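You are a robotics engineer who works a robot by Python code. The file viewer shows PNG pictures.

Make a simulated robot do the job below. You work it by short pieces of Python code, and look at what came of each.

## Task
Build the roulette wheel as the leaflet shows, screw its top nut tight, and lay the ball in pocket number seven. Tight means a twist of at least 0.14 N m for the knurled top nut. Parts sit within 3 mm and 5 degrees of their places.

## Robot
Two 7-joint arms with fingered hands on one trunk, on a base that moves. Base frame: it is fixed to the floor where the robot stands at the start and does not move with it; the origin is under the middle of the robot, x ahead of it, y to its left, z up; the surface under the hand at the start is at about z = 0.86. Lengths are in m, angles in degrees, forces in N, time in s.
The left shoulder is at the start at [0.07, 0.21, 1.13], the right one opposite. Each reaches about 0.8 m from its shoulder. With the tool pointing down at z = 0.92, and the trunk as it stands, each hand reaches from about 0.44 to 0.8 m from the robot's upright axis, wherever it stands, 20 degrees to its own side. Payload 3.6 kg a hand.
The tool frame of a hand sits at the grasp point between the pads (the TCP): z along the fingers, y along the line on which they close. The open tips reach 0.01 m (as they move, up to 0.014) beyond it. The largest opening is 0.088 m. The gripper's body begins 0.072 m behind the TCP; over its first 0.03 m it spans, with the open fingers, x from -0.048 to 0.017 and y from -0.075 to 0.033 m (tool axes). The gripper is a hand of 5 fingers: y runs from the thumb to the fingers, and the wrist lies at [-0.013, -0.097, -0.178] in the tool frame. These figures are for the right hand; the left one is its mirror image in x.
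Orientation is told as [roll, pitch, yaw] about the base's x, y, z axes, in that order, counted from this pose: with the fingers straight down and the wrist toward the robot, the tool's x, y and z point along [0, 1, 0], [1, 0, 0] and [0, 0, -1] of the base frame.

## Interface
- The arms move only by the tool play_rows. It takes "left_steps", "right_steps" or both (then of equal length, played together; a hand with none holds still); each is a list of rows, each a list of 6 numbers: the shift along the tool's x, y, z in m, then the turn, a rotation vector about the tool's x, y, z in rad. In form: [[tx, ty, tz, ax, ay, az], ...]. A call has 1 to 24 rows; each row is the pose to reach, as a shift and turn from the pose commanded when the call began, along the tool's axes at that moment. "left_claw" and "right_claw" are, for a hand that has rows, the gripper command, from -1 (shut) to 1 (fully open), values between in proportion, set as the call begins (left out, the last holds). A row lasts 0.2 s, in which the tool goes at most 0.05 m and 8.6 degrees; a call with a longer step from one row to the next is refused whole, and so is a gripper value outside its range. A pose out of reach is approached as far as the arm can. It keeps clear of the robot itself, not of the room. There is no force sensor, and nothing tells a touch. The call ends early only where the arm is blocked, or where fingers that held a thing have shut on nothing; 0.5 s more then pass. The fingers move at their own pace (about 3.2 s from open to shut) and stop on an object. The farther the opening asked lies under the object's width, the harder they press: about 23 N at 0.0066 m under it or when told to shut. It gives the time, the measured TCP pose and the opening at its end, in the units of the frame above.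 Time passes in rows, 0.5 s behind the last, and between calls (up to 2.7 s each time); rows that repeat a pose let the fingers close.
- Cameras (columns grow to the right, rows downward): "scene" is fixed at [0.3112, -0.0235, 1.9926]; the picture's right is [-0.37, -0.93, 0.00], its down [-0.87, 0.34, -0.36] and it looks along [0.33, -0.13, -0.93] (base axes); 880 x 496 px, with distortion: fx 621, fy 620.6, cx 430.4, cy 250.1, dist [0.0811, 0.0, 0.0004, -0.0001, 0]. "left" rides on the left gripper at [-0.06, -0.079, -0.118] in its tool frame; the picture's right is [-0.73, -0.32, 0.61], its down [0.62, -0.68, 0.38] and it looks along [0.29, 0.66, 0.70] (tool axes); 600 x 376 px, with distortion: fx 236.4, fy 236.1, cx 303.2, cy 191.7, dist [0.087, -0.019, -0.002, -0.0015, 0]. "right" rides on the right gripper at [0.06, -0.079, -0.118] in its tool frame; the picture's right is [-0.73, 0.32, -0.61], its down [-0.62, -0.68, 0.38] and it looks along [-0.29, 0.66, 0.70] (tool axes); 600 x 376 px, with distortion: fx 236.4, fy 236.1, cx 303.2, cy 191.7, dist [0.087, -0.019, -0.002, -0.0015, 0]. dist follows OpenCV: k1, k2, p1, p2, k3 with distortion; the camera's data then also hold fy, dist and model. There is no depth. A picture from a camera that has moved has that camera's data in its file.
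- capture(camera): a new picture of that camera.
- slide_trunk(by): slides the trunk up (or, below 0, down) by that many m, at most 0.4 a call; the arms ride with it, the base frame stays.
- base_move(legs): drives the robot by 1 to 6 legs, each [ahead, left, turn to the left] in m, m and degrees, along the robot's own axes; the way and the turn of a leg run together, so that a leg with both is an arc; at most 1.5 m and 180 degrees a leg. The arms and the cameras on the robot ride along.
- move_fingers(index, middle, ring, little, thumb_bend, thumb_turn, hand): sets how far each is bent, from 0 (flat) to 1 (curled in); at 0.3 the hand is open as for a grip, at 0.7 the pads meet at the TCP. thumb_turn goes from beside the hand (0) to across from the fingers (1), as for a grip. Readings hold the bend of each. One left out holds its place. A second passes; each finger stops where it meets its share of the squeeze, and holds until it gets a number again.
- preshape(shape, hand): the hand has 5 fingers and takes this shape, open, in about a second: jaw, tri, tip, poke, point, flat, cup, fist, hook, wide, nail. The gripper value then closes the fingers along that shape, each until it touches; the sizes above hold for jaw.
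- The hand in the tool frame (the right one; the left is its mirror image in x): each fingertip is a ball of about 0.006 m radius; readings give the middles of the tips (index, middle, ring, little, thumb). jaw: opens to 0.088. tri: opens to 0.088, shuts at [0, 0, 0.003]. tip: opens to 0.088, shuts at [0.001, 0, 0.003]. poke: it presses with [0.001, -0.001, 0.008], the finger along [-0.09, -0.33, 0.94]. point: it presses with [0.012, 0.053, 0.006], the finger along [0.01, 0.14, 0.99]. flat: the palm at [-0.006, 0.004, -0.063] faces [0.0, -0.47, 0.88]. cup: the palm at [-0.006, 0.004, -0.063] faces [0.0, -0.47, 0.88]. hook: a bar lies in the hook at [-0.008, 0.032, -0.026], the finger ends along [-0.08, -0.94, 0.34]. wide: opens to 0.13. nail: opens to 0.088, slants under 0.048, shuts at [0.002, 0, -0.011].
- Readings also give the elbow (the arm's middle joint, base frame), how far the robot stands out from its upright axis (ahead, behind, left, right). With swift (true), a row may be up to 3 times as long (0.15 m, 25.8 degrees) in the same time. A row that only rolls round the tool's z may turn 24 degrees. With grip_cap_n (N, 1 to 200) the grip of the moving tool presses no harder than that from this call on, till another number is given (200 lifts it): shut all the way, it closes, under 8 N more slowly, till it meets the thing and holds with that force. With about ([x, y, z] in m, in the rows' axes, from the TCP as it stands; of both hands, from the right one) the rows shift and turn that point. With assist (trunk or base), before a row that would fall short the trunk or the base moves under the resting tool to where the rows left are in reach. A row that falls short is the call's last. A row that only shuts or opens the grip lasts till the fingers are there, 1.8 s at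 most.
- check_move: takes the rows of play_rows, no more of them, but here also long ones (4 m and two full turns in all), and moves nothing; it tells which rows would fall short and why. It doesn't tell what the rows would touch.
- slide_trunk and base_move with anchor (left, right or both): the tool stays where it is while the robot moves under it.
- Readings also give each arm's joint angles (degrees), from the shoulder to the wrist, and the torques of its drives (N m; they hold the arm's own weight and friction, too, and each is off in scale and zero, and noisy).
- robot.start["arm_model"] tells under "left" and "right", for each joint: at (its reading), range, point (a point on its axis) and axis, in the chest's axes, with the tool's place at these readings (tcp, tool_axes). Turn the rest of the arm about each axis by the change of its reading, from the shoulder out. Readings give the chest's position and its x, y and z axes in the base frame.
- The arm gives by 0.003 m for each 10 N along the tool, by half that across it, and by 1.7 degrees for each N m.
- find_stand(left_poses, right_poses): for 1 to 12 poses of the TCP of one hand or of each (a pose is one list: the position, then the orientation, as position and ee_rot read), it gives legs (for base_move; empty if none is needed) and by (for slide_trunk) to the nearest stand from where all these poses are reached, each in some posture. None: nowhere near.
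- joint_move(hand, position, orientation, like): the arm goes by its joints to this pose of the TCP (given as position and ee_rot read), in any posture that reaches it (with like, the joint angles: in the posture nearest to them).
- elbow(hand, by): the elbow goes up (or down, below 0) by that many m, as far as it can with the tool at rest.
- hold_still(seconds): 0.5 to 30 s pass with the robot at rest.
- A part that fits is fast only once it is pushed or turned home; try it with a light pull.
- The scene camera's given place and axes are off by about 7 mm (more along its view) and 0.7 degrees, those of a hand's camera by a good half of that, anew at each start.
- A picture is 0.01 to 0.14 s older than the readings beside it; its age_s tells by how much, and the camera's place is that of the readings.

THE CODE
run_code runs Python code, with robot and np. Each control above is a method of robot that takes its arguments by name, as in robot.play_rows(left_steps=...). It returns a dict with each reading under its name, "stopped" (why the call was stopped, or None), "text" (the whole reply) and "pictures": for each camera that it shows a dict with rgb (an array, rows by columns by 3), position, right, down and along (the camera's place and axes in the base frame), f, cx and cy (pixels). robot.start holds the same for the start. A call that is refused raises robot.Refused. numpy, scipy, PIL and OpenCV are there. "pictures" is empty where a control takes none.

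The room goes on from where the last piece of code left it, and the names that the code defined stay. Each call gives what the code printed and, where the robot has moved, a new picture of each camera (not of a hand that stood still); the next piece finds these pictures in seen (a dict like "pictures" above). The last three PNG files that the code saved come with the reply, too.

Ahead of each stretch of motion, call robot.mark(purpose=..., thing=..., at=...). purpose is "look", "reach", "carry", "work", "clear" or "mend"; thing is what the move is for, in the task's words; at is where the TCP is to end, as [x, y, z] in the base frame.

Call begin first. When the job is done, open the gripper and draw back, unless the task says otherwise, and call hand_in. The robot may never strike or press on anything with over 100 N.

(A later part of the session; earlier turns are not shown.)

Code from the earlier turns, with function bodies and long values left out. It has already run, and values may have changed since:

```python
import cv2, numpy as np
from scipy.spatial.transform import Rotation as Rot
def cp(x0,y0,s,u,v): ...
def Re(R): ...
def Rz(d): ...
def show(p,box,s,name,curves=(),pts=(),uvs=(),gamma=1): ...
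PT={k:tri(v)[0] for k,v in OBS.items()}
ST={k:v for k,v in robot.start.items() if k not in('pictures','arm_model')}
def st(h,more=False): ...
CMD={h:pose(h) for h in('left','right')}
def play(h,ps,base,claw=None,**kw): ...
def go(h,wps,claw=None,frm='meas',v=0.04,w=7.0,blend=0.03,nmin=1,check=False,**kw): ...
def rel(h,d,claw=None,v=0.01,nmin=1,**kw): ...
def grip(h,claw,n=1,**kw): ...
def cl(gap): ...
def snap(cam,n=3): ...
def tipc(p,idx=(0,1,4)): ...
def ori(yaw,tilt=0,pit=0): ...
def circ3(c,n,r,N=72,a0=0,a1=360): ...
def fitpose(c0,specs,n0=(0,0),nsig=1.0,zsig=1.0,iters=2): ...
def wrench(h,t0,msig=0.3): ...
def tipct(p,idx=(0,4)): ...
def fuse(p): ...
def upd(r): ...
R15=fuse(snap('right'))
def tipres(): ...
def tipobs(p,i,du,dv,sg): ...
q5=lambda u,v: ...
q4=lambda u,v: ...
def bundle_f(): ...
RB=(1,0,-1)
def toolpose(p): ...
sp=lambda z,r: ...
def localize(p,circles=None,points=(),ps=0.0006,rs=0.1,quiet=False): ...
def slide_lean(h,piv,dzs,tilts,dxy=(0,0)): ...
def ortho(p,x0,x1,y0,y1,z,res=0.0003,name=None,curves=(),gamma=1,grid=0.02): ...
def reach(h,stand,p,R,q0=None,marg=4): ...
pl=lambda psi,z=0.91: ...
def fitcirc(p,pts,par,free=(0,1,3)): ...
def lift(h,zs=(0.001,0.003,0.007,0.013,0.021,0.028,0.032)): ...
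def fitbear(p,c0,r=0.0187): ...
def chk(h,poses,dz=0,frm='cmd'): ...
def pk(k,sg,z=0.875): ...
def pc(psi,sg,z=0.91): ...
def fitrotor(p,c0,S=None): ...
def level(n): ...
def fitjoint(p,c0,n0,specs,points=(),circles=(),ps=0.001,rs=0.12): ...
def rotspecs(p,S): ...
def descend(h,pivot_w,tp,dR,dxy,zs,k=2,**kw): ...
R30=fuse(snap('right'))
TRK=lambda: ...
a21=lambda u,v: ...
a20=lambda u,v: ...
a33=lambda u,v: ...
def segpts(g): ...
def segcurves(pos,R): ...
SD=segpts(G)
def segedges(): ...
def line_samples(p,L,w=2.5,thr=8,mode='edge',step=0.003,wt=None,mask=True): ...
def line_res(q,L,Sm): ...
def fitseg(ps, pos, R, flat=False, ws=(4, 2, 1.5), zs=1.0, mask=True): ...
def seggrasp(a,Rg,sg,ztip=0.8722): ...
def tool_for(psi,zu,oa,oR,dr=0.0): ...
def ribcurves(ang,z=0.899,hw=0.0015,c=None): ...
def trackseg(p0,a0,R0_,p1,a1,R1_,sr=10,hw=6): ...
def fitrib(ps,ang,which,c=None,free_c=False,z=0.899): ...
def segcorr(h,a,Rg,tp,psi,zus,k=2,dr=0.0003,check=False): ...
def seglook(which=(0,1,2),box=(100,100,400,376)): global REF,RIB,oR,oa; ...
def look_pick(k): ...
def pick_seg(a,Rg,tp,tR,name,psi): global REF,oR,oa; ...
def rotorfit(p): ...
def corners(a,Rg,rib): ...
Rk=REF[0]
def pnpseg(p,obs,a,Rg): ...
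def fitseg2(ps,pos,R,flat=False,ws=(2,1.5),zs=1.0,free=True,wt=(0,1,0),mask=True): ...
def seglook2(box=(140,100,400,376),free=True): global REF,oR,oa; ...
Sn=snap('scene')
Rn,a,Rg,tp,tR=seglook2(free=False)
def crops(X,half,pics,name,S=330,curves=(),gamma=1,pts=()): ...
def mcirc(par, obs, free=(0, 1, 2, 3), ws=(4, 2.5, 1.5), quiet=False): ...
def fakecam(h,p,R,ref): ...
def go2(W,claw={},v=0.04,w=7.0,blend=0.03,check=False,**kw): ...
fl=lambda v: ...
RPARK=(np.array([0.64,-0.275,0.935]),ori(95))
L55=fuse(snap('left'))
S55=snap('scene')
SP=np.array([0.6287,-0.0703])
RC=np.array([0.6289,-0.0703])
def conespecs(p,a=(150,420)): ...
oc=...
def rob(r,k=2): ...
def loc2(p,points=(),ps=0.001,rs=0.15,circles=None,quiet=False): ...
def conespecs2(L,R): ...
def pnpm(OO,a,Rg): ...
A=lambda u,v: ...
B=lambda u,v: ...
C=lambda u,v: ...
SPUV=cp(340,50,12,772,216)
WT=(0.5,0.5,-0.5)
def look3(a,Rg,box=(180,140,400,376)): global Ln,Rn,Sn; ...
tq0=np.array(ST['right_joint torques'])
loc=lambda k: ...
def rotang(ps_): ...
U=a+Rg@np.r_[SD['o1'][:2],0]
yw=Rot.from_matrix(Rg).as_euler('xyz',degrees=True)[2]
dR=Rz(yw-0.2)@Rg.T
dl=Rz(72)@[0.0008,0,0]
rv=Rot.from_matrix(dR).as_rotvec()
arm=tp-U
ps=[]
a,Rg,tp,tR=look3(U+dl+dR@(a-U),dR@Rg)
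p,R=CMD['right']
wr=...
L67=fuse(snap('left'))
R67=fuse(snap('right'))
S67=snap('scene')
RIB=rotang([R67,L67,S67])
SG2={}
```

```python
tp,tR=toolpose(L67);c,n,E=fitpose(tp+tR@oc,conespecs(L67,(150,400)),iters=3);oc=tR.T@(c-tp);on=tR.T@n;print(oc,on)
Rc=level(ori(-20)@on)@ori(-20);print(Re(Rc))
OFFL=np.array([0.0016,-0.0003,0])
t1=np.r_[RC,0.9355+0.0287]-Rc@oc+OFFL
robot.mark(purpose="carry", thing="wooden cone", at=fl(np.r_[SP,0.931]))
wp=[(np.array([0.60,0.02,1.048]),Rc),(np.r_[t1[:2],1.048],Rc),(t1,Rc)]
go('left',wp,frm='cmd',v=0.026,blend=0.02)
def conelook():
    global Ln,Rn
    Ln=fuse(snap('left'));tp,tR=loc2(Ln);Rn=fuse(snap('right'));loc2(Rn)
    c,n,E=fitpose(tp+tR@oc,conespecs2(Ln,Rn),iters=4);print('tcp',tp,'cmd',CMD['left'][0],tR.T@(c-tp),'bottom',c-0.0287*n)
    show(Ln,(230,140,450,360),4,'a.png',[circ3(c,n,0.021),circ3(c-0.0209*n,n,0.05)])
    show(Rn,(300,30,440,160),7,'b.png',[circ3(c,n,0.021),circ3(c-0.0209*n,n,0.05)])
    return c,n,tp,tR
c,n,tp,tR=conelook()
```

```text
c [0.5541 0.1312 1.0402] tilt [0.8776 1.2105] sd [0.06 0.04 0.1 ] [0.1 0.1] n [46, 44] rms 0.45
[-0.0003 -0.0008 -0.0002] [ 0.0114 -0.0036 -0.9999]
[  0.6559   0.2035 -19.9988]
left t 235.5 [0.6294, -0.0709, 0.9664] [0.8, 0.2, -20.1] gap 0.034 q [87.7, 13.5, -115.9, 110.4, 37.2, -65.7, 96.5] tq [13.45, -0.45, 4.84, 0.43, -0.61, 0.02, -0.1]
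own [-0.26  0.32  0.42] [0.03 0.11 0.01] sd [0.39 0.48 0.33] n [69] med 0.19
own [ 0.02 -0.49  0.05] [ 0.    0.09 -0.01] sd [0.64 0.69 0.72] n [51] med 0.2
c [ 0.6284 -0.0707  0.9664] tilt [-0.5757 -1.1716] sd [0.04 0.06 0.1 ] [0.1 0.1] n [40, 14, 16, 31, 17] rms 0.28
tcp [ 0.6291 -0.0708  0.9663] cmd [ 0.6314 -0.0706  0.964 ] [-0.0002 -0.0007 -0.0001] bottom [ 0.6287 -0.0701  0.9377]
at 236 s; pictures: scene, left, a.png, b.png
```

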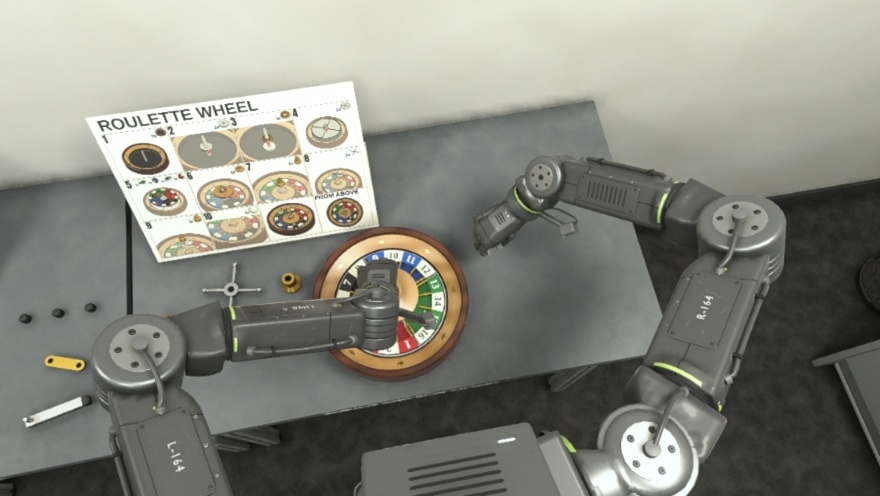

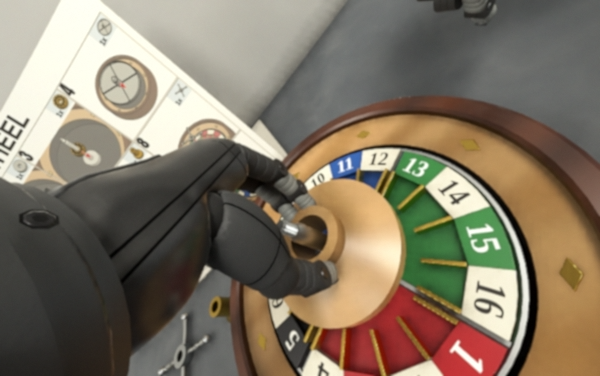

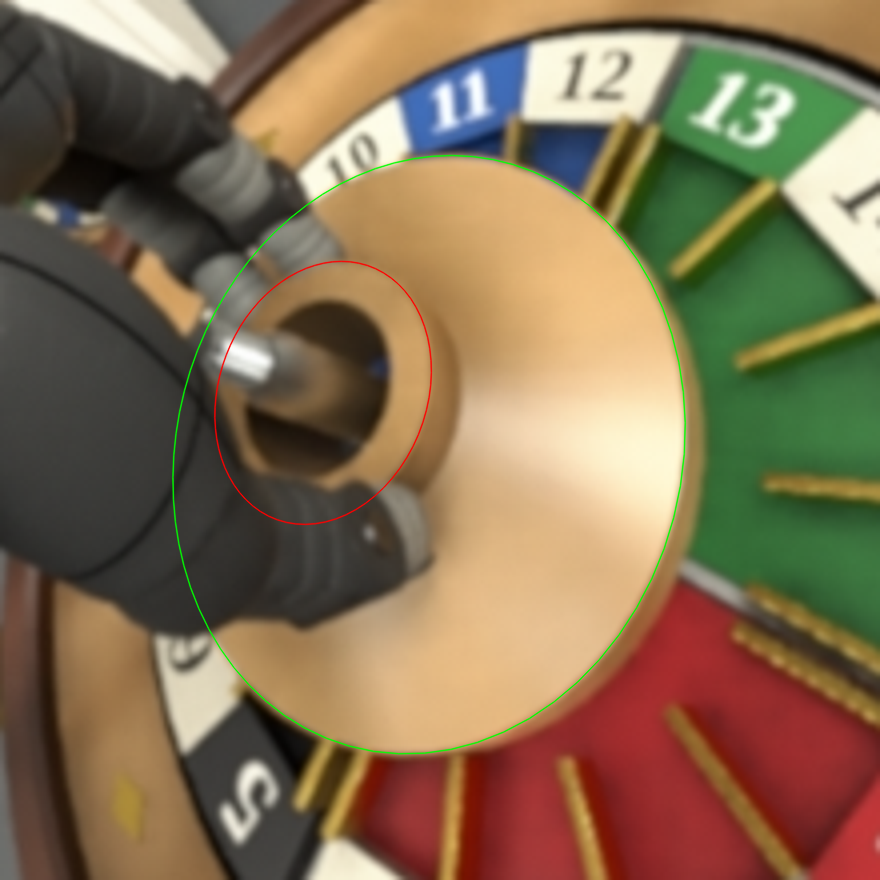

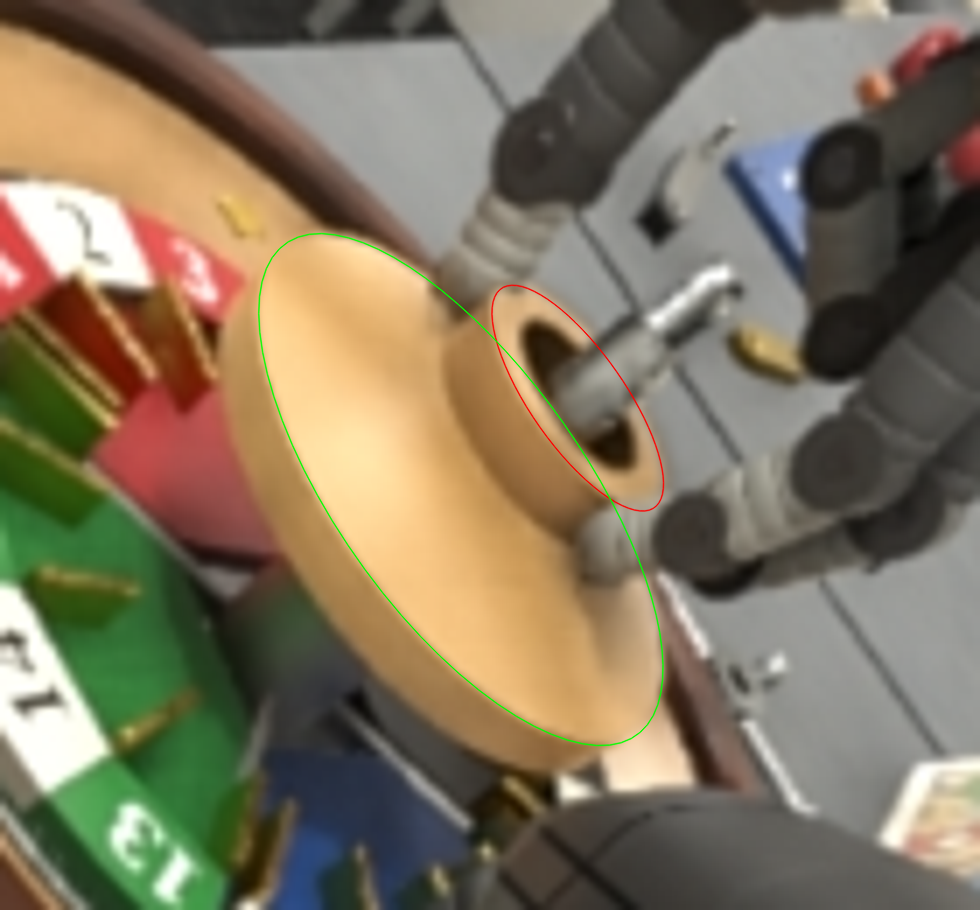

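```python
tq0=np.array(ST['left_joint torques'])
rv=Rot.from_matrix(level(n)).as_rotvec()
descend('left',c-0.0287*n,tp,Rot.from_rotvec(rv*0.7).as_matrix(),(0.0,-0.0004),(0.002,0.005,0.008,0.012,0.018,0.024,0.028,0.031,0.033,0.034),k=2)
wrench('left',tq0,0.1)
c,n,tp,tR=conelook()
```

```text
left t 237.8 [0.6324, -0.0719, 0.9315] [-0.2, 0.4, -20.1] gap 0.0344 q [84.1, 12.9, -118.1, 106.8, 33.4, -62.5, 97.9] tq [12.84, -1.6, 4.86, 0.33, -0.78, -0.09, -0.05]
F [-0.2  1.6  1.3] M [-0.148  0.212 -0.141] res [ 1.6  2.9 -0.2 -0.4  0.9  2.  -0.6]
own [-0.75  1.23  0.14] [0.03 0.12 0.05] sd [0.32 0.43 0.32] n [65] med 0.12
own [0.23 0.67 0.01] [-0.17  0.23 -0.01] sd [0.64 0.58 0.72] n [63] med 0.29
c [ 0.6302 -0.071   0.9312] tilt [-0.0336 -1.1066] sd [0.05 0.06 0.14] [0.1 0.2] n [40, 14, 16, 40, 14] rms 0.35
tcp [ 0.6311 -0.0709  0.9313] cmd [ 0.6316 -0.0706  0.93  ] [-0.0003 -0.0008  0.    ] bottom [ 0.6302 -0.0704  0.9025]
at 238 s; pictures: scene, left, a.png, b.png
```

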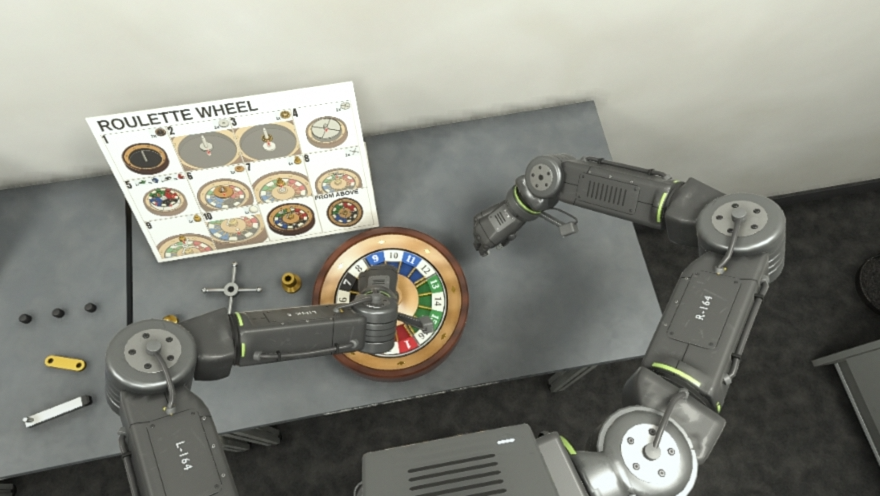

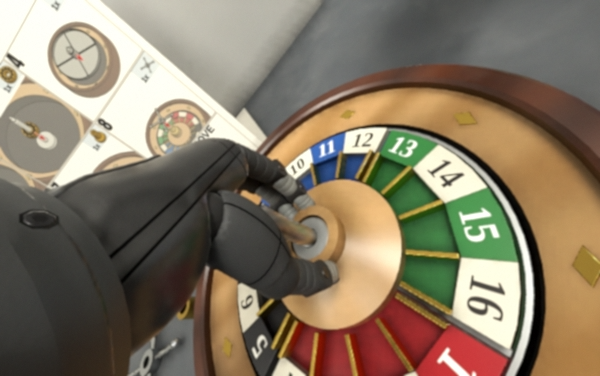

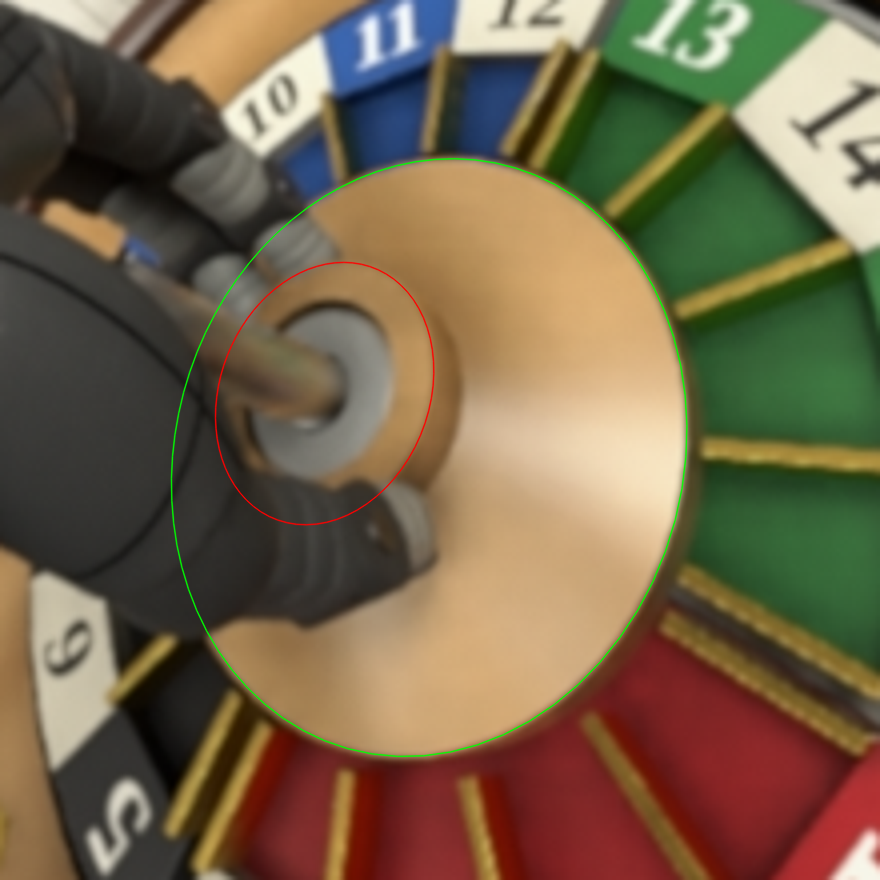

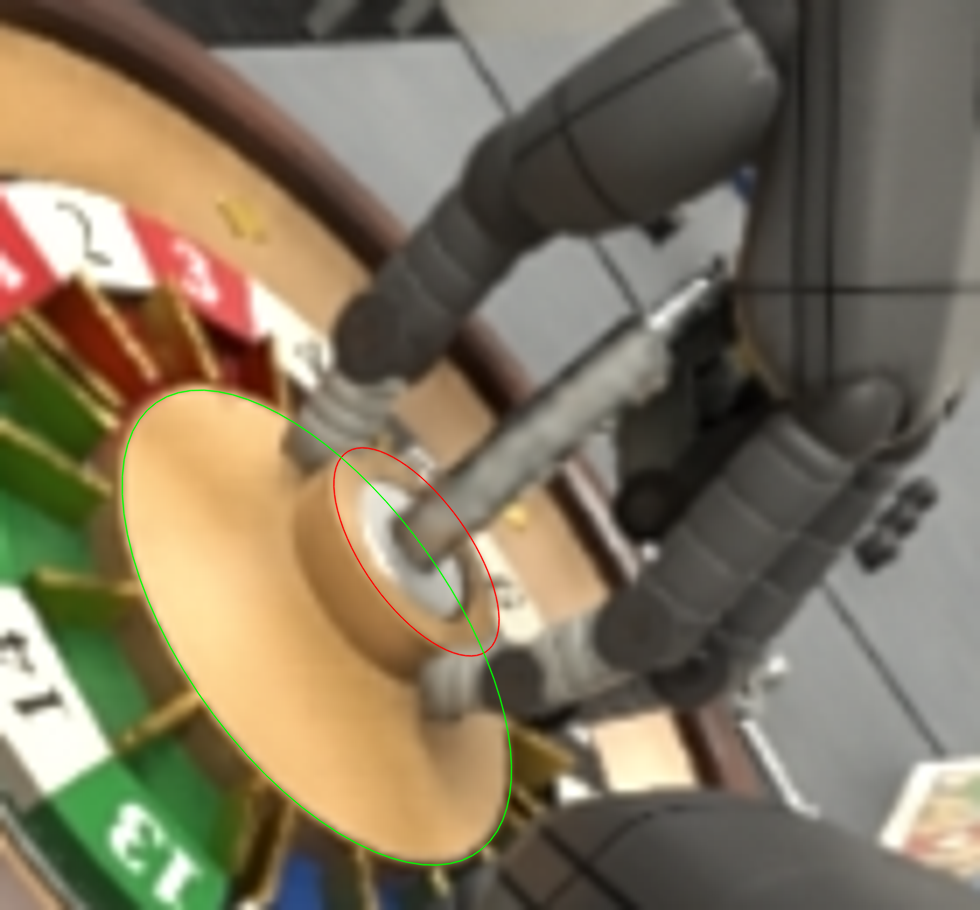

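```python
T0=PT['turtop']
th_=mcirc(np.r_[T0,0.0062],[(R15,1,{}),(L55,1,{}),(R30,1,{}),(S55,1,{})],ws=(2,1.5))
tt_=mcirc(np.r_[th_[:3],0.0113],[(R15,-1,{}),(L55,-1,{}),(R30,-1,{}),(Rk,-1,{})],free=(3,),ws=(2,1.5))
TUR=th_[:3].copy()
def turcurves(c,n): return [circ3(c,n,0.0062),circ3(c,n,tt_[3]),circ3(c-0.0225*n,n,tt_[3]),circ3(c-0.0295*n,n,0.018),circ3(c-0.0345*n,n,0.018)]
crops(TUR-[0,0,0.017],0.032,['R15','L55','L57','S55'],'c.png',S=500,curves=turcurves(TUR,np.array([0,0,1.])))
RL=ori(-20);tt=TUR+[0,0,-0.0055]
p,R=CMD['left']
wp=[(p+[0,0,0.055],R),(p+[0.012,0.025,0.085],RL),(np.array([0.715,0.06,0.985]),RL),(tt+[0,0,0.05],RL),(tt+[0,0,0.024],RL)]
go('left',wp,frm='cmd',v=0.03,blend=0.02,check=True);chk('left',wp+[(tt,RL)])
```

```text
[0.7433 0.0893 0.8949 0.0056] [(72, 0.1), (72, 0.18), (12, 0.65), (72, 0.12)]
[0.7433 0.0893 0.8949 0.011 ] [(32, 0.12), (56, 0.29), (9, 0.72), (66, 0.52)]
R15 (200, 102) 11.905; L55 (320, 15) 8.929; L57 (306, 0) 7.812; S55 (273, 264) 14.706; 
13 rows; every row is in reach
left fingertips at the last pose, as now bent (base frame): [[0.76, 0.076, 0.911], [0.765, 0.089, 0.911], [0.745, 0.111, 0.969], [0.748, 0.121, 0.973], [0.717, 0.098, 0.911]]
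   every row is in reach
at 238 s; pictures: scene, c.png
```

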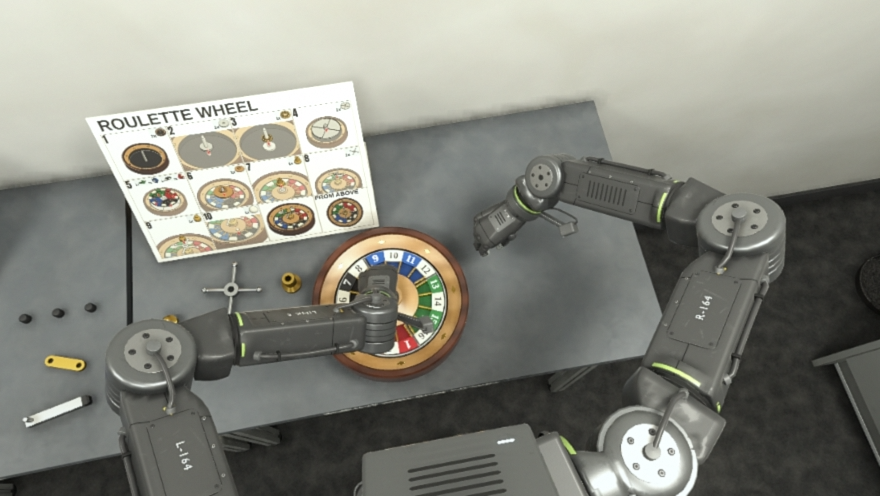

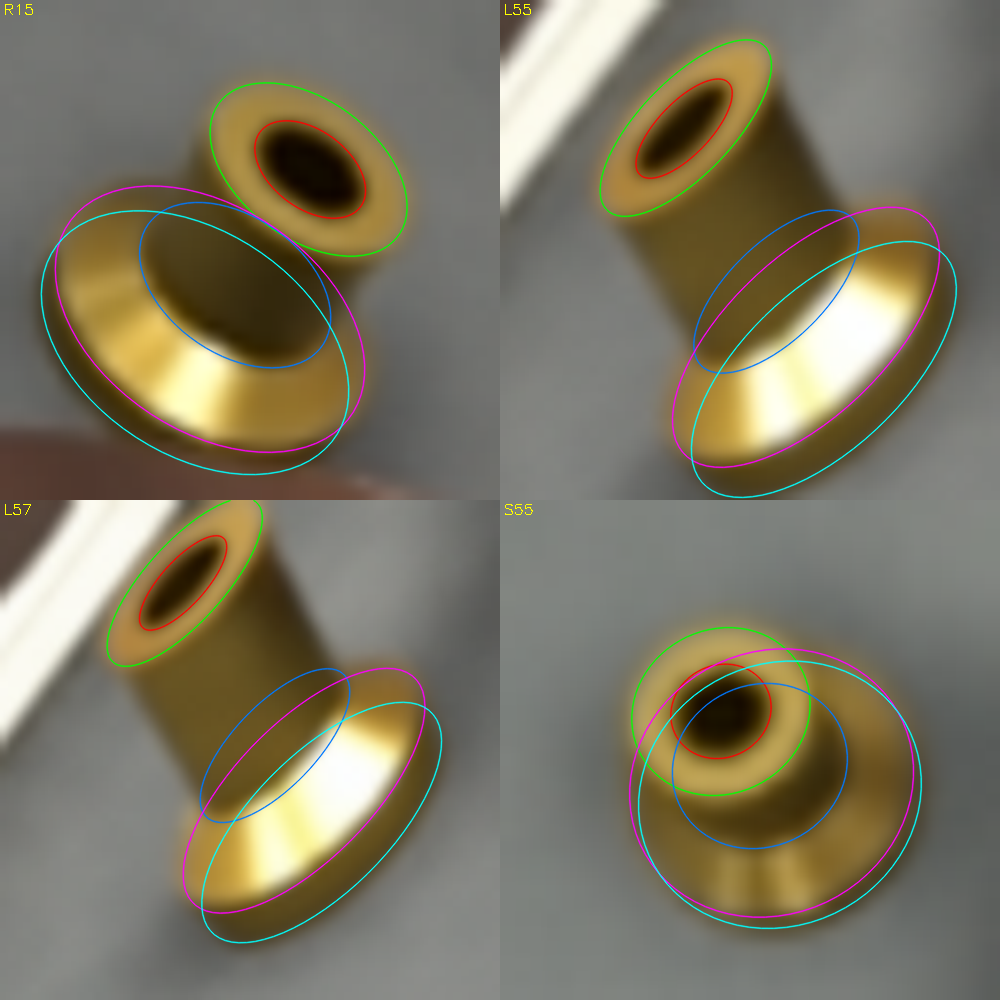

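```python
robot.mark(purpose="clear", thing="wooden cone", at=fl(wp[0][0]))
grip('left',cl(0.050))
robot.mark(purpose="reach", thing="brass turret", at=fl(tt))
go('left',wp,frm='cmd',v=0.03,blend=0.02)
L68=fuse(snap('left'));R68=fuse(snap('right'));loc2(R68);S68=snap('scene');st('left',True)
tp,tR=L68['tool']
def turspecs(p): return [dict(p=p,r=0.0059,sign=1,kw=dict(N=36,w=2.5)),dict(p=p,r=0.011,sign=-1,kw=dict(N=36,w=2.5,wt=RB))]
c,n,E=fitpose(TUR,turspecs(L68),nsig=0.002,zsig=0.0005,iters=3);print(tp,CMD['left'][0],tR.T@(c-tp))
show(L68,(250,160,400,320),6,'a.png',tipc(L68)+turcurves(c,n))
cc,nn,E=fitpose(np.r_[RC,0.9293],conespecs2(L68,R68)[3:]+[dict(p=S68,r=0.05,dz=-0.0209,sign=-1,kw=dict(N=60,w=1.5,thr=8))],iters=3)
show(R68,(300,50,420,160),8,'b.png',[circ3(cc,nn,0.021),circ3(cc-0.0209*nn,nn,0.05)])
```

```text
left t 239.4 [0.6326, -0.0722, 0.9317] [-0.2, 0.4, -20.1] gap 0.051 q [84.1, 12.9, -118.0, 106.8, 33.3, -62.5, 97.9] tq [12.92, -1.18, 4.52, 0.85, -0.56, -0.01, -0.06]
  tips [[-0.0075, 0.0299, 0.003], [0.0066, 0.0301, 0.0031], [0.0209, -0.0065, -0.0459], [0.0309, -0.0072, -0.0532], [0.0002, -0.0319, 0.0019]] bend [0.48, 0.48, 0.95, 0.97, 0.46, 0.99] elbow [0.5539, 0.2355, 1.2481] chest [0.1861, -0.022, 1.2895]
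left t 242.5 [0.7422, 0.0897, 0.9139] [0.2, 0.3, -20.1] gap 0.051 q [85.9, 33.2, -121.6, 94.3, 38.9, -36.9, 75.2] tq [13.6, -1.06, 4.64, -0.09, -0.46, 0.22, -0.08]
own [0.14 0.98 0.05] [-0.21  0.24  0.  ] sd [0.64 0.53 0.71] n [75] med 0.3
left t 242.5 [0.7422, 0.0897, 0.9139] [0.2, 0.3, -20.1] gap 0.051 q [85.9, 33.2, -121.6, 94.3, 38.9, -36.9, 75.2] tq [13.6, -1.06, 4.64, -0.09, -0.46, 0.22, -0.08]
  tips [[-0.0075, 0.0299, 0.003], [0.0066, 0.0301, 0.0031], [0.0209, -0.0065, -0.0459], [0.0311, -0.0074, -0.0516], [0.0002, -0.0319, 0.0019]] bend [0.48, 0.48, 0.95, 0.96, 0.46, 0.99] elbow [0.5234, 0.3382, 1.2559] chest [0.1875, -0.0193, 1.2907]
c [0.7437 0.088  0.8947] tilt [-0.0104  0.0049] sd [0.24 0.08 0.35] [0.1 0.1] n [36, 36] rms 0.12
[0.7421 0.0892 0.9134] [0.7433 0.0893 0.9134] [-0.0007  0.002   0.0187]
c [ 0.6293 -0.0707  0.9297] tilt [-0.0172 -0.1681] sd [0.08 0.12 0.14] [0.2 0.2] n [39, 20, 60] rms 0.24
at 243 s; pictures: scene, left, a.png, b.png
```

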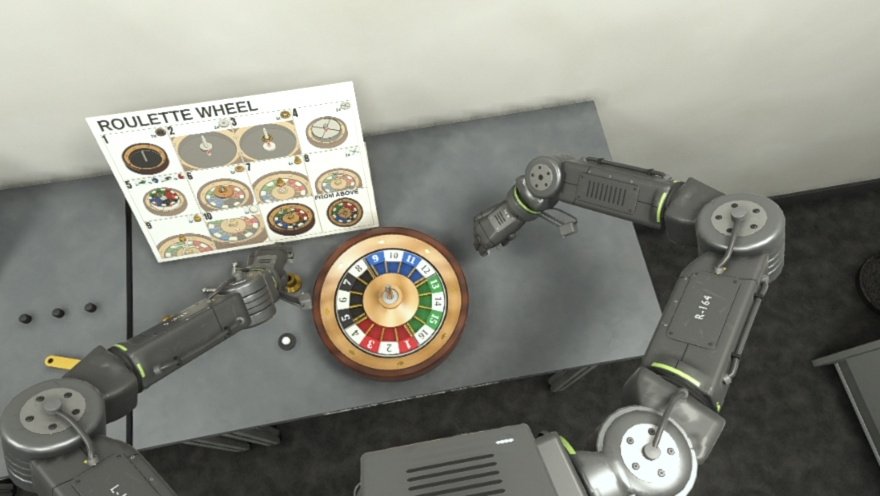

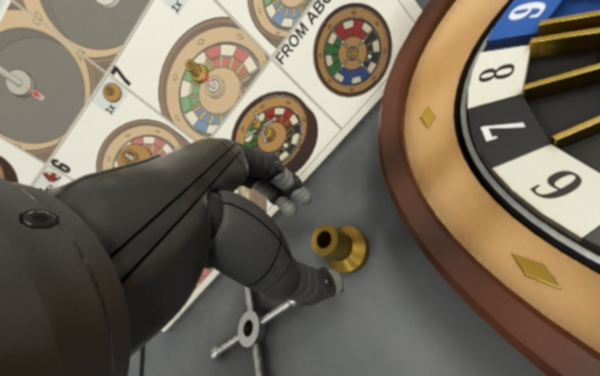

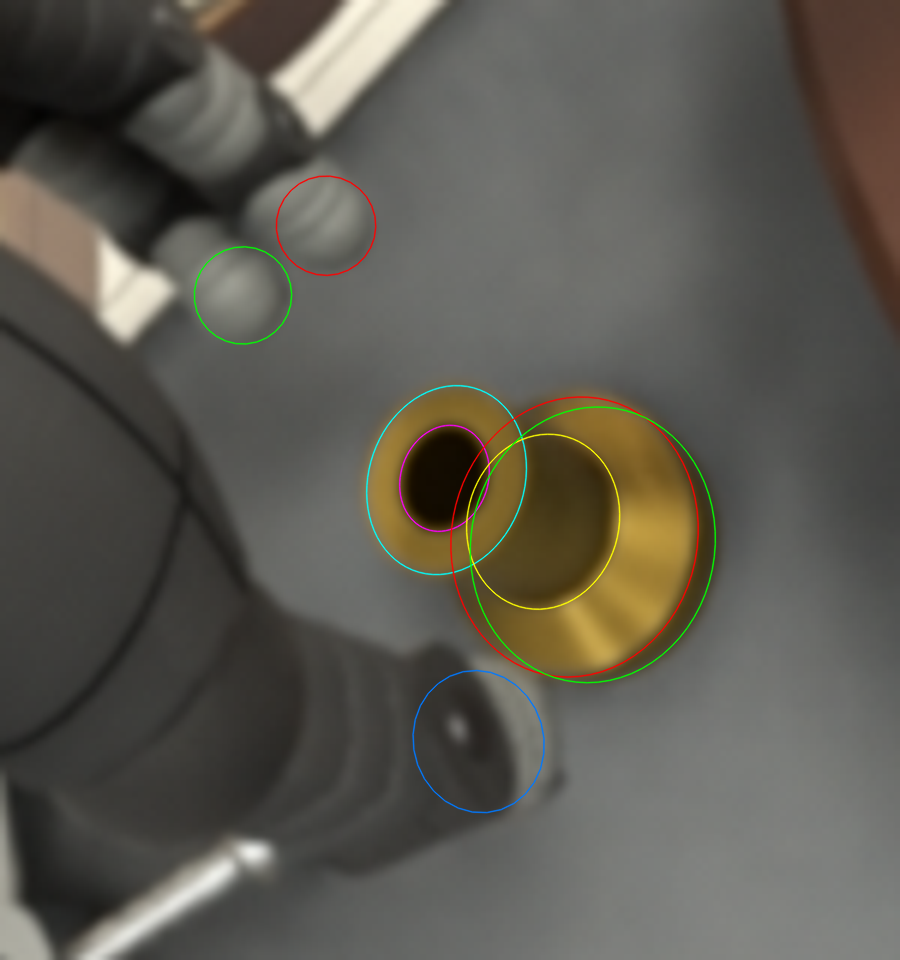

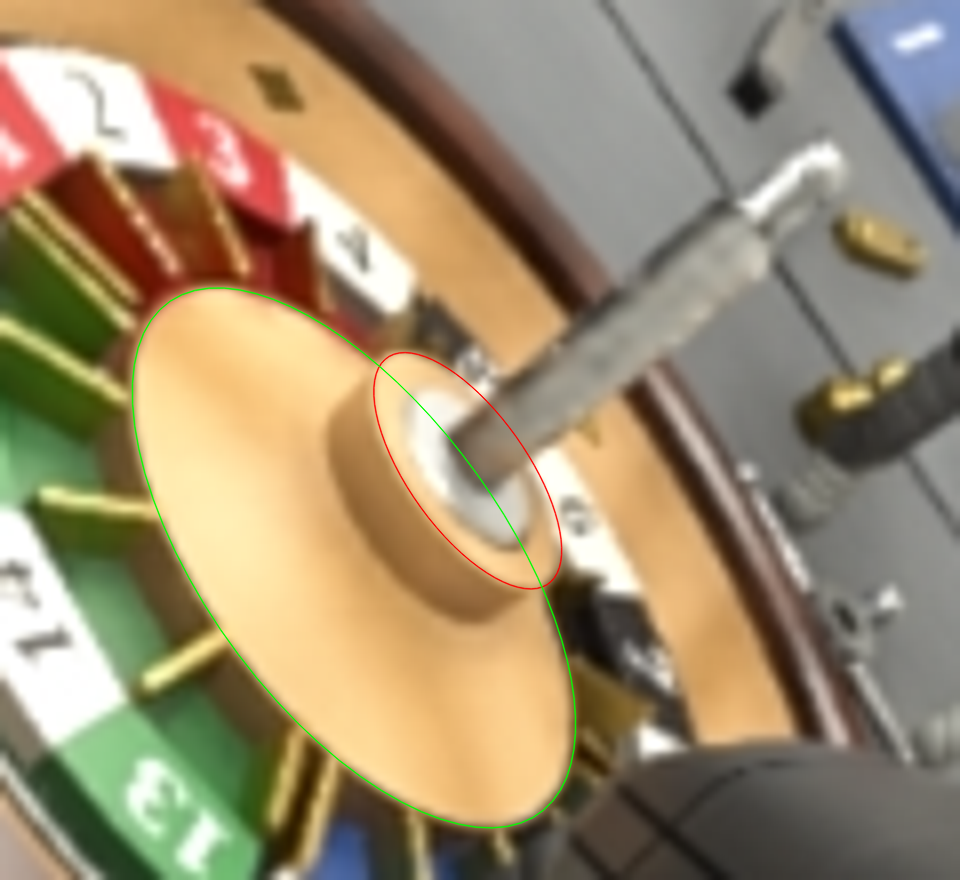

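```python
d=tR.T@(c-tp)-[-0.0002,-0.0007,-0.005];dw=tR@d;dw[:2]-=0.5*(CMD['left'][0]-tp)[:2]
rel('left',dw,claw=cl(0.032),v=0.008)
L69=fuse(snap('left'));tp,tR=L69['tool'];c,n,E=fitpose(c,turspecs(L69),nsig=0.002,zsig=0.0005,iters=3);d=tR.T@(c-tp);print(d)
if np.abs(d[:2]).max()<0.0025:
    grip('left',-1,grip_cap_n=10)
    L70=fuse(snap('left'));tp,tR=L70['tool'];c,n,E=fitpose(c,turspecs(L70),nsig=0.03,zsig=0.001,iters=3);oc=tR.T@(c-tp);print(oc)
    robot.mark(purpose="carry", thing="brass turret", at=fl(np.r_[SP,0.9605]))
    lift('left',(0.001,0.003,0.007,0.013,0.021,0.028))
    L71=fuse(snap('left'));tp,tR=L71['tool'];c,n,E=fitpose(tp+tR@oc,turspecs(L71),nsig=0.03,zsig=0.001,iters=3);oc=tR.T@(c-tp);on=tR.T@n;print(oc,on)
    show(L71,(260,180,380,290),8,'a.png',turcurves(c,n))
```

```text
left t 244.0 [0.7449, 0.0893, 0.8905] [0.2, 0.3, -20.1] gap 0.033 q [82.3, 31.6, -120.8, 90.3, 36.6, -35.3, 75.7] tq [13.87, -0.5, 4.41, 0.31, -0.45, 0.09, -0.06]
c [0.7431 0.0893 0.8944] tilt [-0.0187  0.0358] sd [0.29 0.09 0.35] [0.1 0.1] n [36, 27] rms 0.22
[-0.0001 -0.0018 -0.004 ]
left t 246.0 [0.7448, 0.0894, 0.8904] [0.2, 0.3, -20.1] gap 0.0151 q [82.3, 31.6, -120.9, 90.3, 36.6, -35.4, 75.7] tq [14.5, -0.36, 4.25, 0.35, -0.39, 0.1, -0.09]
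  tips [[-0.0073, 0.0093, 0.0037], [0.0075, 0.0099, 0.0039], [0.0209, -0.0061, -0.0507], [0.0306, -0.007, -0.0563], [-0.0001, -0.0179, 0.0023]] bend [0.67, 0.67, 0.99, 1.0, 0.59, 1.0] elbow [0.5203, 0.3314, 1.2379] chest [0.1877, -0.0194, 1.2906]
c [0.7425 0.09   0.8945] tilt [0.1275 0.81  ] sd [0.54 0.18 0.67] [0.7 0.7] n [36, 23] rms 0.36
[ 0.0002 -0.0025 -0.0041]
left t 248.0 [0.7458, 0.0907, 0.9186] [0.2, 0.3, -20.1] gap 0.0135 q [86.9, 32.9, -122.1, 94.1, 39.9, -36.6, 75.0] tq [14.86, -1.14, 4.89, 0.13, -0.44, 0.17, -0.06]
  tips [[-0.0073, 0.0093, 0.0037], [0.0078, 0.0094, 0.0032], [0.0211, -0.0043, -0.0552], [0.0314, -0.0035, -0.0581], [-0.0001, -0.0179, 0.0023]] bend [0.67, 0.67, 1.0, 1.0, 0.6, 1.0] elbow [0.5224, 0.3387, 1.2629] chest [0.1879, -0.0193, 1.2908]
c [0.7438 0.09   0.9222] tilt [0.7367 0.5674] sd [0.4  0.14 0.5 ] [0.6 0.7] n [36, 21] rms 0.3
[ 0.0002 -0.0026 -0.004 ] [ 0.0166  0.0051 -0.9998]
at 248 s; pictures: scene, left, a.png
```

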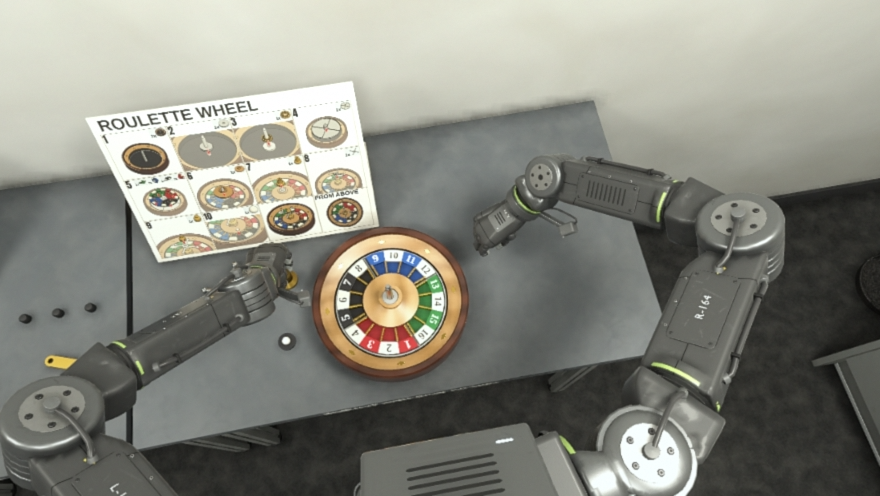

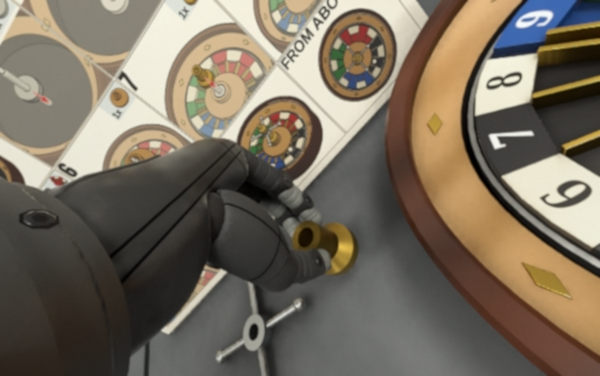

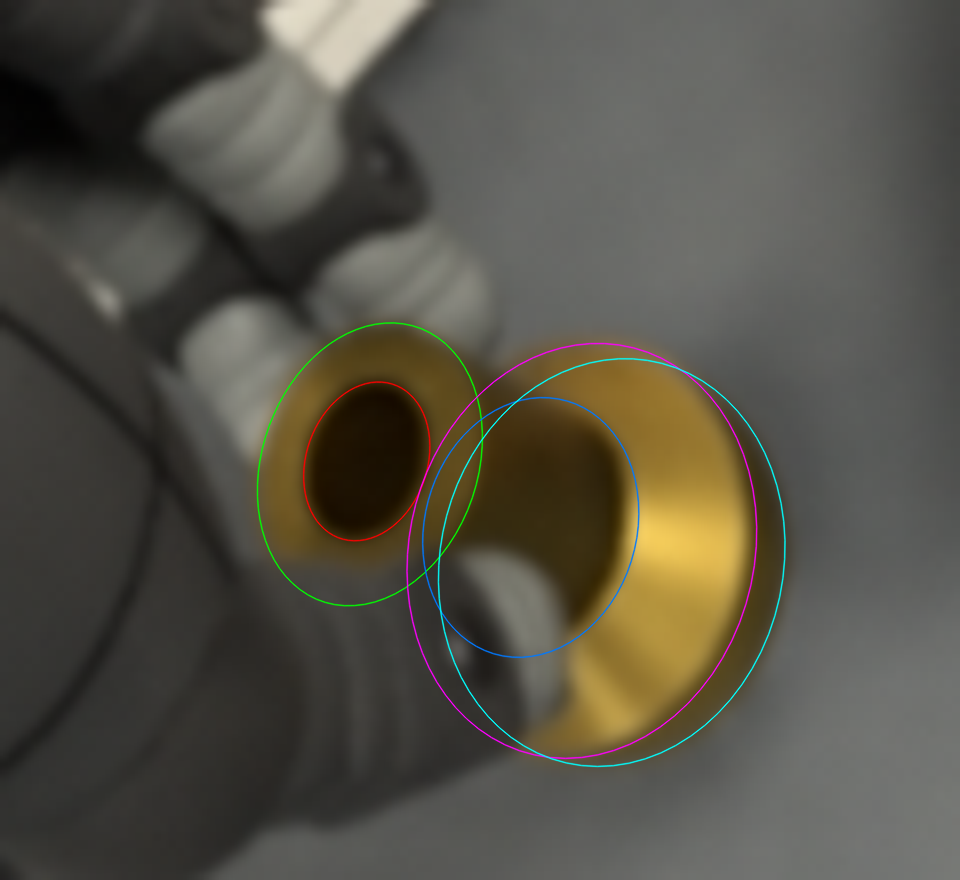

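```python
Rc=ori(-20)
t1=np.r_[SP,0.9975+0.0345]-Rc@oc+[0.0008,-0.0002,0]
wp=[(np.array([0.735,0.075,0.99]),Rc),(np.array([0.665,-0.02,1.047]),Rc),(t1+[0,0,0.014],Rc),(t1,Rc)]
go('left',wp,frm='cmd',v=0.026,blend=0.015)
def turspecs2(L,R): return [dict(p=L,r=0.0057,sign=1,kw=dict(N=36,w=2.5,thr=5)),dict(p=L,r=0.0177,dz=-0.0292,sign=-1,kw=dict(N=30,w=2.5,a0=150,a1=310,thr=6)),dict(p=R,r=0.0177,dz=-0.0292,sign=-1,kw=dict(N=30,w=2,a0=200,a1=330,thr=6))]
def turlook():
    global Ln,Rn
    Ln=fuse(snap('left'));tp,tR=loc2(Ln);Rn=fuse(snap('right'));loc2(Rn,points=[(np.r_[SP,0.9915],SPUV)])
    c,n,E=fitpose(tp+tR@oc,turspecs2(Ln,Rn)[:2],iters=3,zsig=0.0005);print('tcp',tp,'cmd',CMD['left'][0],tR.T@(c-tp),'bottom',c-0.0345*n)
    ax=[sp(0.9915,0.003),sp(0.98,0.004),sp(0.974,0.006),sp(0.931,0.006),sp(0.931,0.0135)]
    show(Ln,(270,190,420,320),7,'a.png',turcurves(c,n)+ax)
    show(Rn,(350,10,470,120),9,'b.png',turcurves(c,n)+ax)
    return c,n,tp,tR
SPUV=cp(300,50,8,834,160)
c,n,tp,tR=turlook()
```

```text
left t 251.0 [0.6314, -0.0704, 1.0288] [0.2, 0.3, -20.1] gap 0.0135 q [97.9, 14.8, -113.3, 115.0, 47.7, -65.7, 95.2] tq [12.95, -0.96, 5.03, -0.39, -0.7, 0.07, -0.1]
own [-0.1   0.19  0.56] [ 0.02 -0.01  0.01] sd [0.51 0.58 0.34] n [77] med 0.1
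own [-0.2   0.28  1.25] [-0.28  0.06  0.03] sd [0.63 0.42 0.56] n [76] med 0.39
c [ 0.6271 -0.0704  1.0361] tilt [-3.1716 -0.651 ] sd [0.39 0.14 0.5 ] [0.4 0.3] n [36, 23] rms 0.42
tcp [ 0.6318 -0.0706  1.0288] cmd [ 0.6318 -0.0715  1.028 ] [-0.0014 -0.0046 -0.0072] bottom [ 0.629  -0.07    1.0016]
at 251 s; pictures: scene, left, a.png, b.png
```

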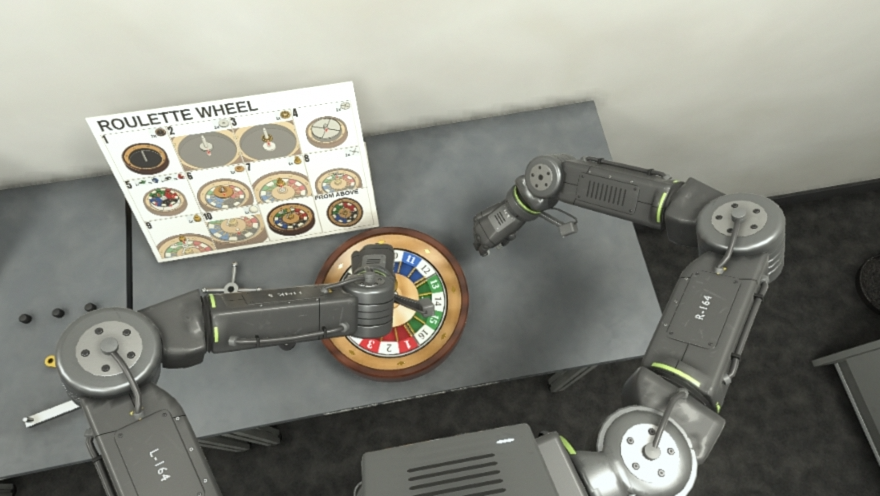

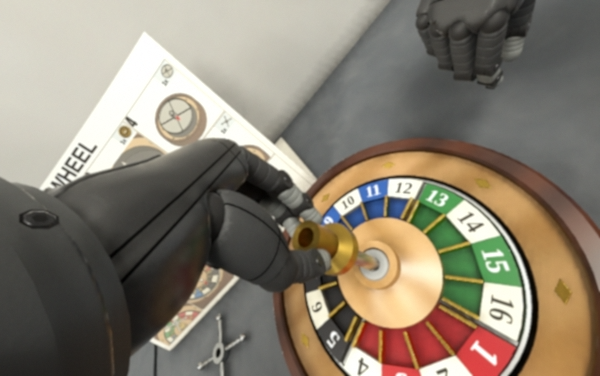

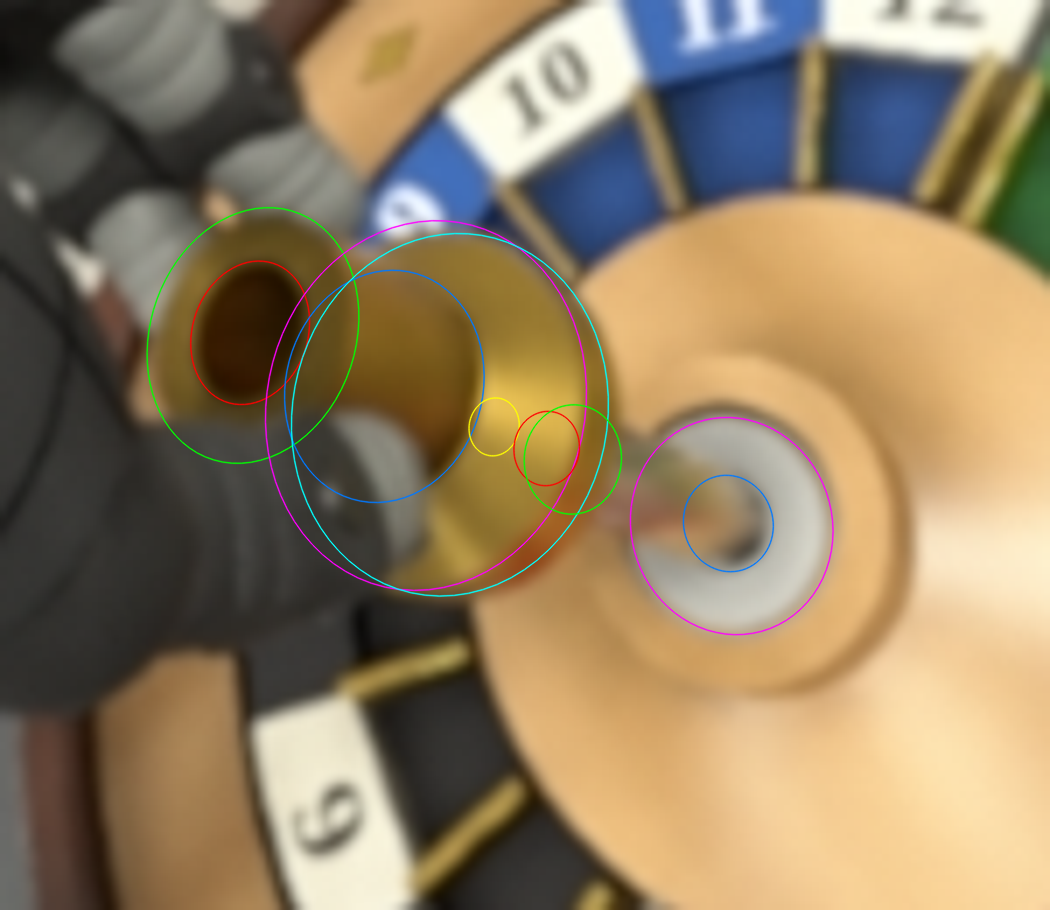

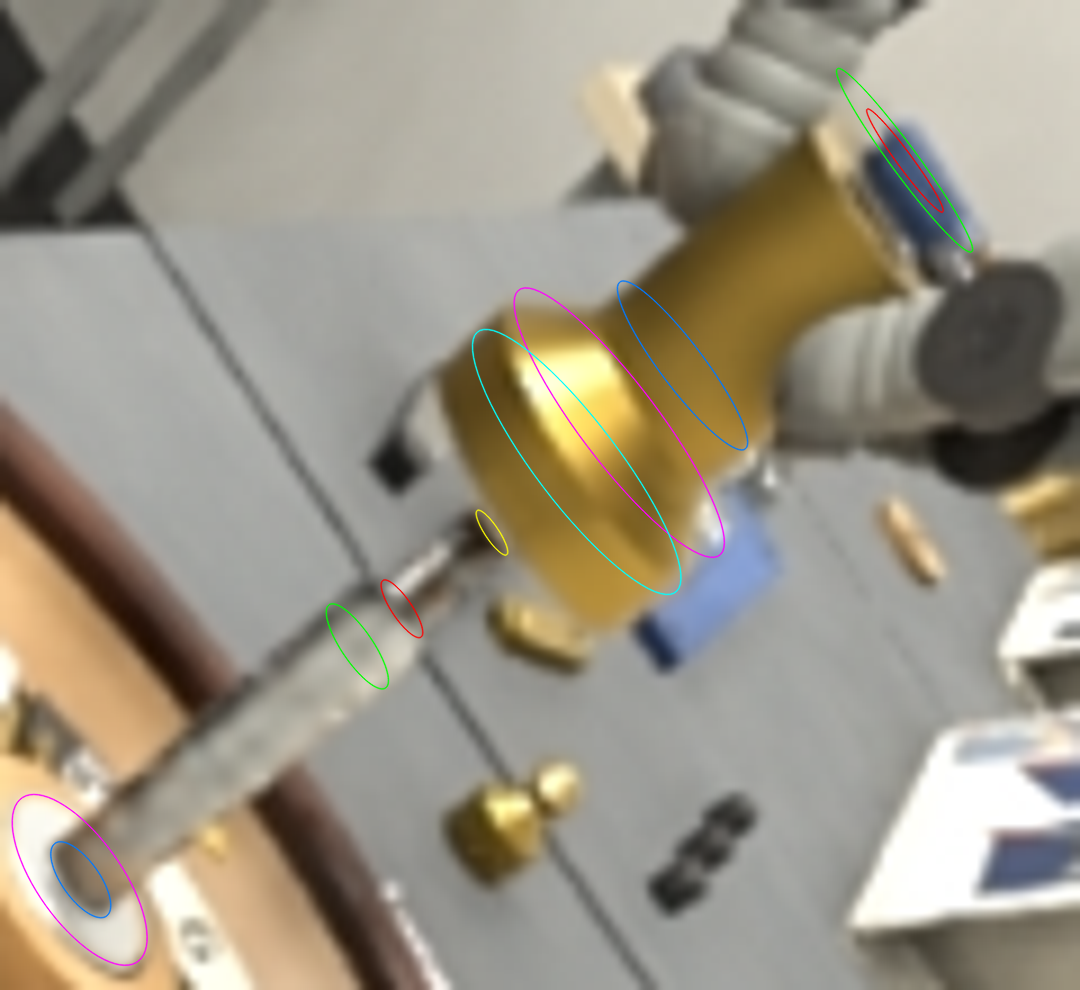

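```python
tq0=np.array(ST['left_joint torques'])
descend('left',tp,tp,np.eye(3),(-0.0001,-0.0006),(0.002,0.005,0.009,0.013,0.016,0.019,0.022,0.025,0.029,0.034,0.038),k=1)
wrench('left',tq0,0.1)
def turlook():
    global Ln,Rn
    Ln=fuse(snap('left'));tp,tR=loc2(Ln);Rn=fuse(snap('right'));loc2(Rn,points=[(np.r_[SP,0.9915],SPUV)])
    c=tp+tR@oc;n=-tR[:,2];print('tcp',tp,'cmd',CMD['left'][0],'top',c)
    ax=[sp(0.9915,0.003),sp(0.931,0.0135)]
    show(Ln,(250,190,400,320),6,'a.png',turcurves(c,n)+ax)
    show(Rn,(320,40,440,150),8,'b.png',turcurves(c,n)[1::3]+ax)
    return c,n,tp,tR
c,n,tp,tR=turlook()
```

```text
left t 253.8 [0.6303, -0.0719, 0.9907] [0.3, 0.3, -20.1] gap 0.0132 q [92.7, 13.6, -115.5, 112.5, 41.8, -65.2, 96.9] tq [13.16, -1.5, 5.34, 1.11, -0.54, 0.23, 0.0]
F [ 3.6 -0.9 -2.6] M [ 0.097  0.145 -0.045] res [-0.7 -0.   1.5 -1.5  1.3  0.1 -1.1]
own [-0.04 -0.02  0.75] [-0.01  0.05 -0.  ] sd [0.44 0.53 0.34] n [71] med 0.19
own [-0.31  0.07  0.94] [-0.22 -0.01  0.04] sd [0.63 0.43 0.57] n [68] med 0.3
tcp [ 0.6308 -0.0723  0.9905] cmd [ 0.6317 -0.0721  0.99  ] top [ 0.6285 -0.0713  0.9945]
at 254 s; pictures: scene, left, a.png, b.png
```

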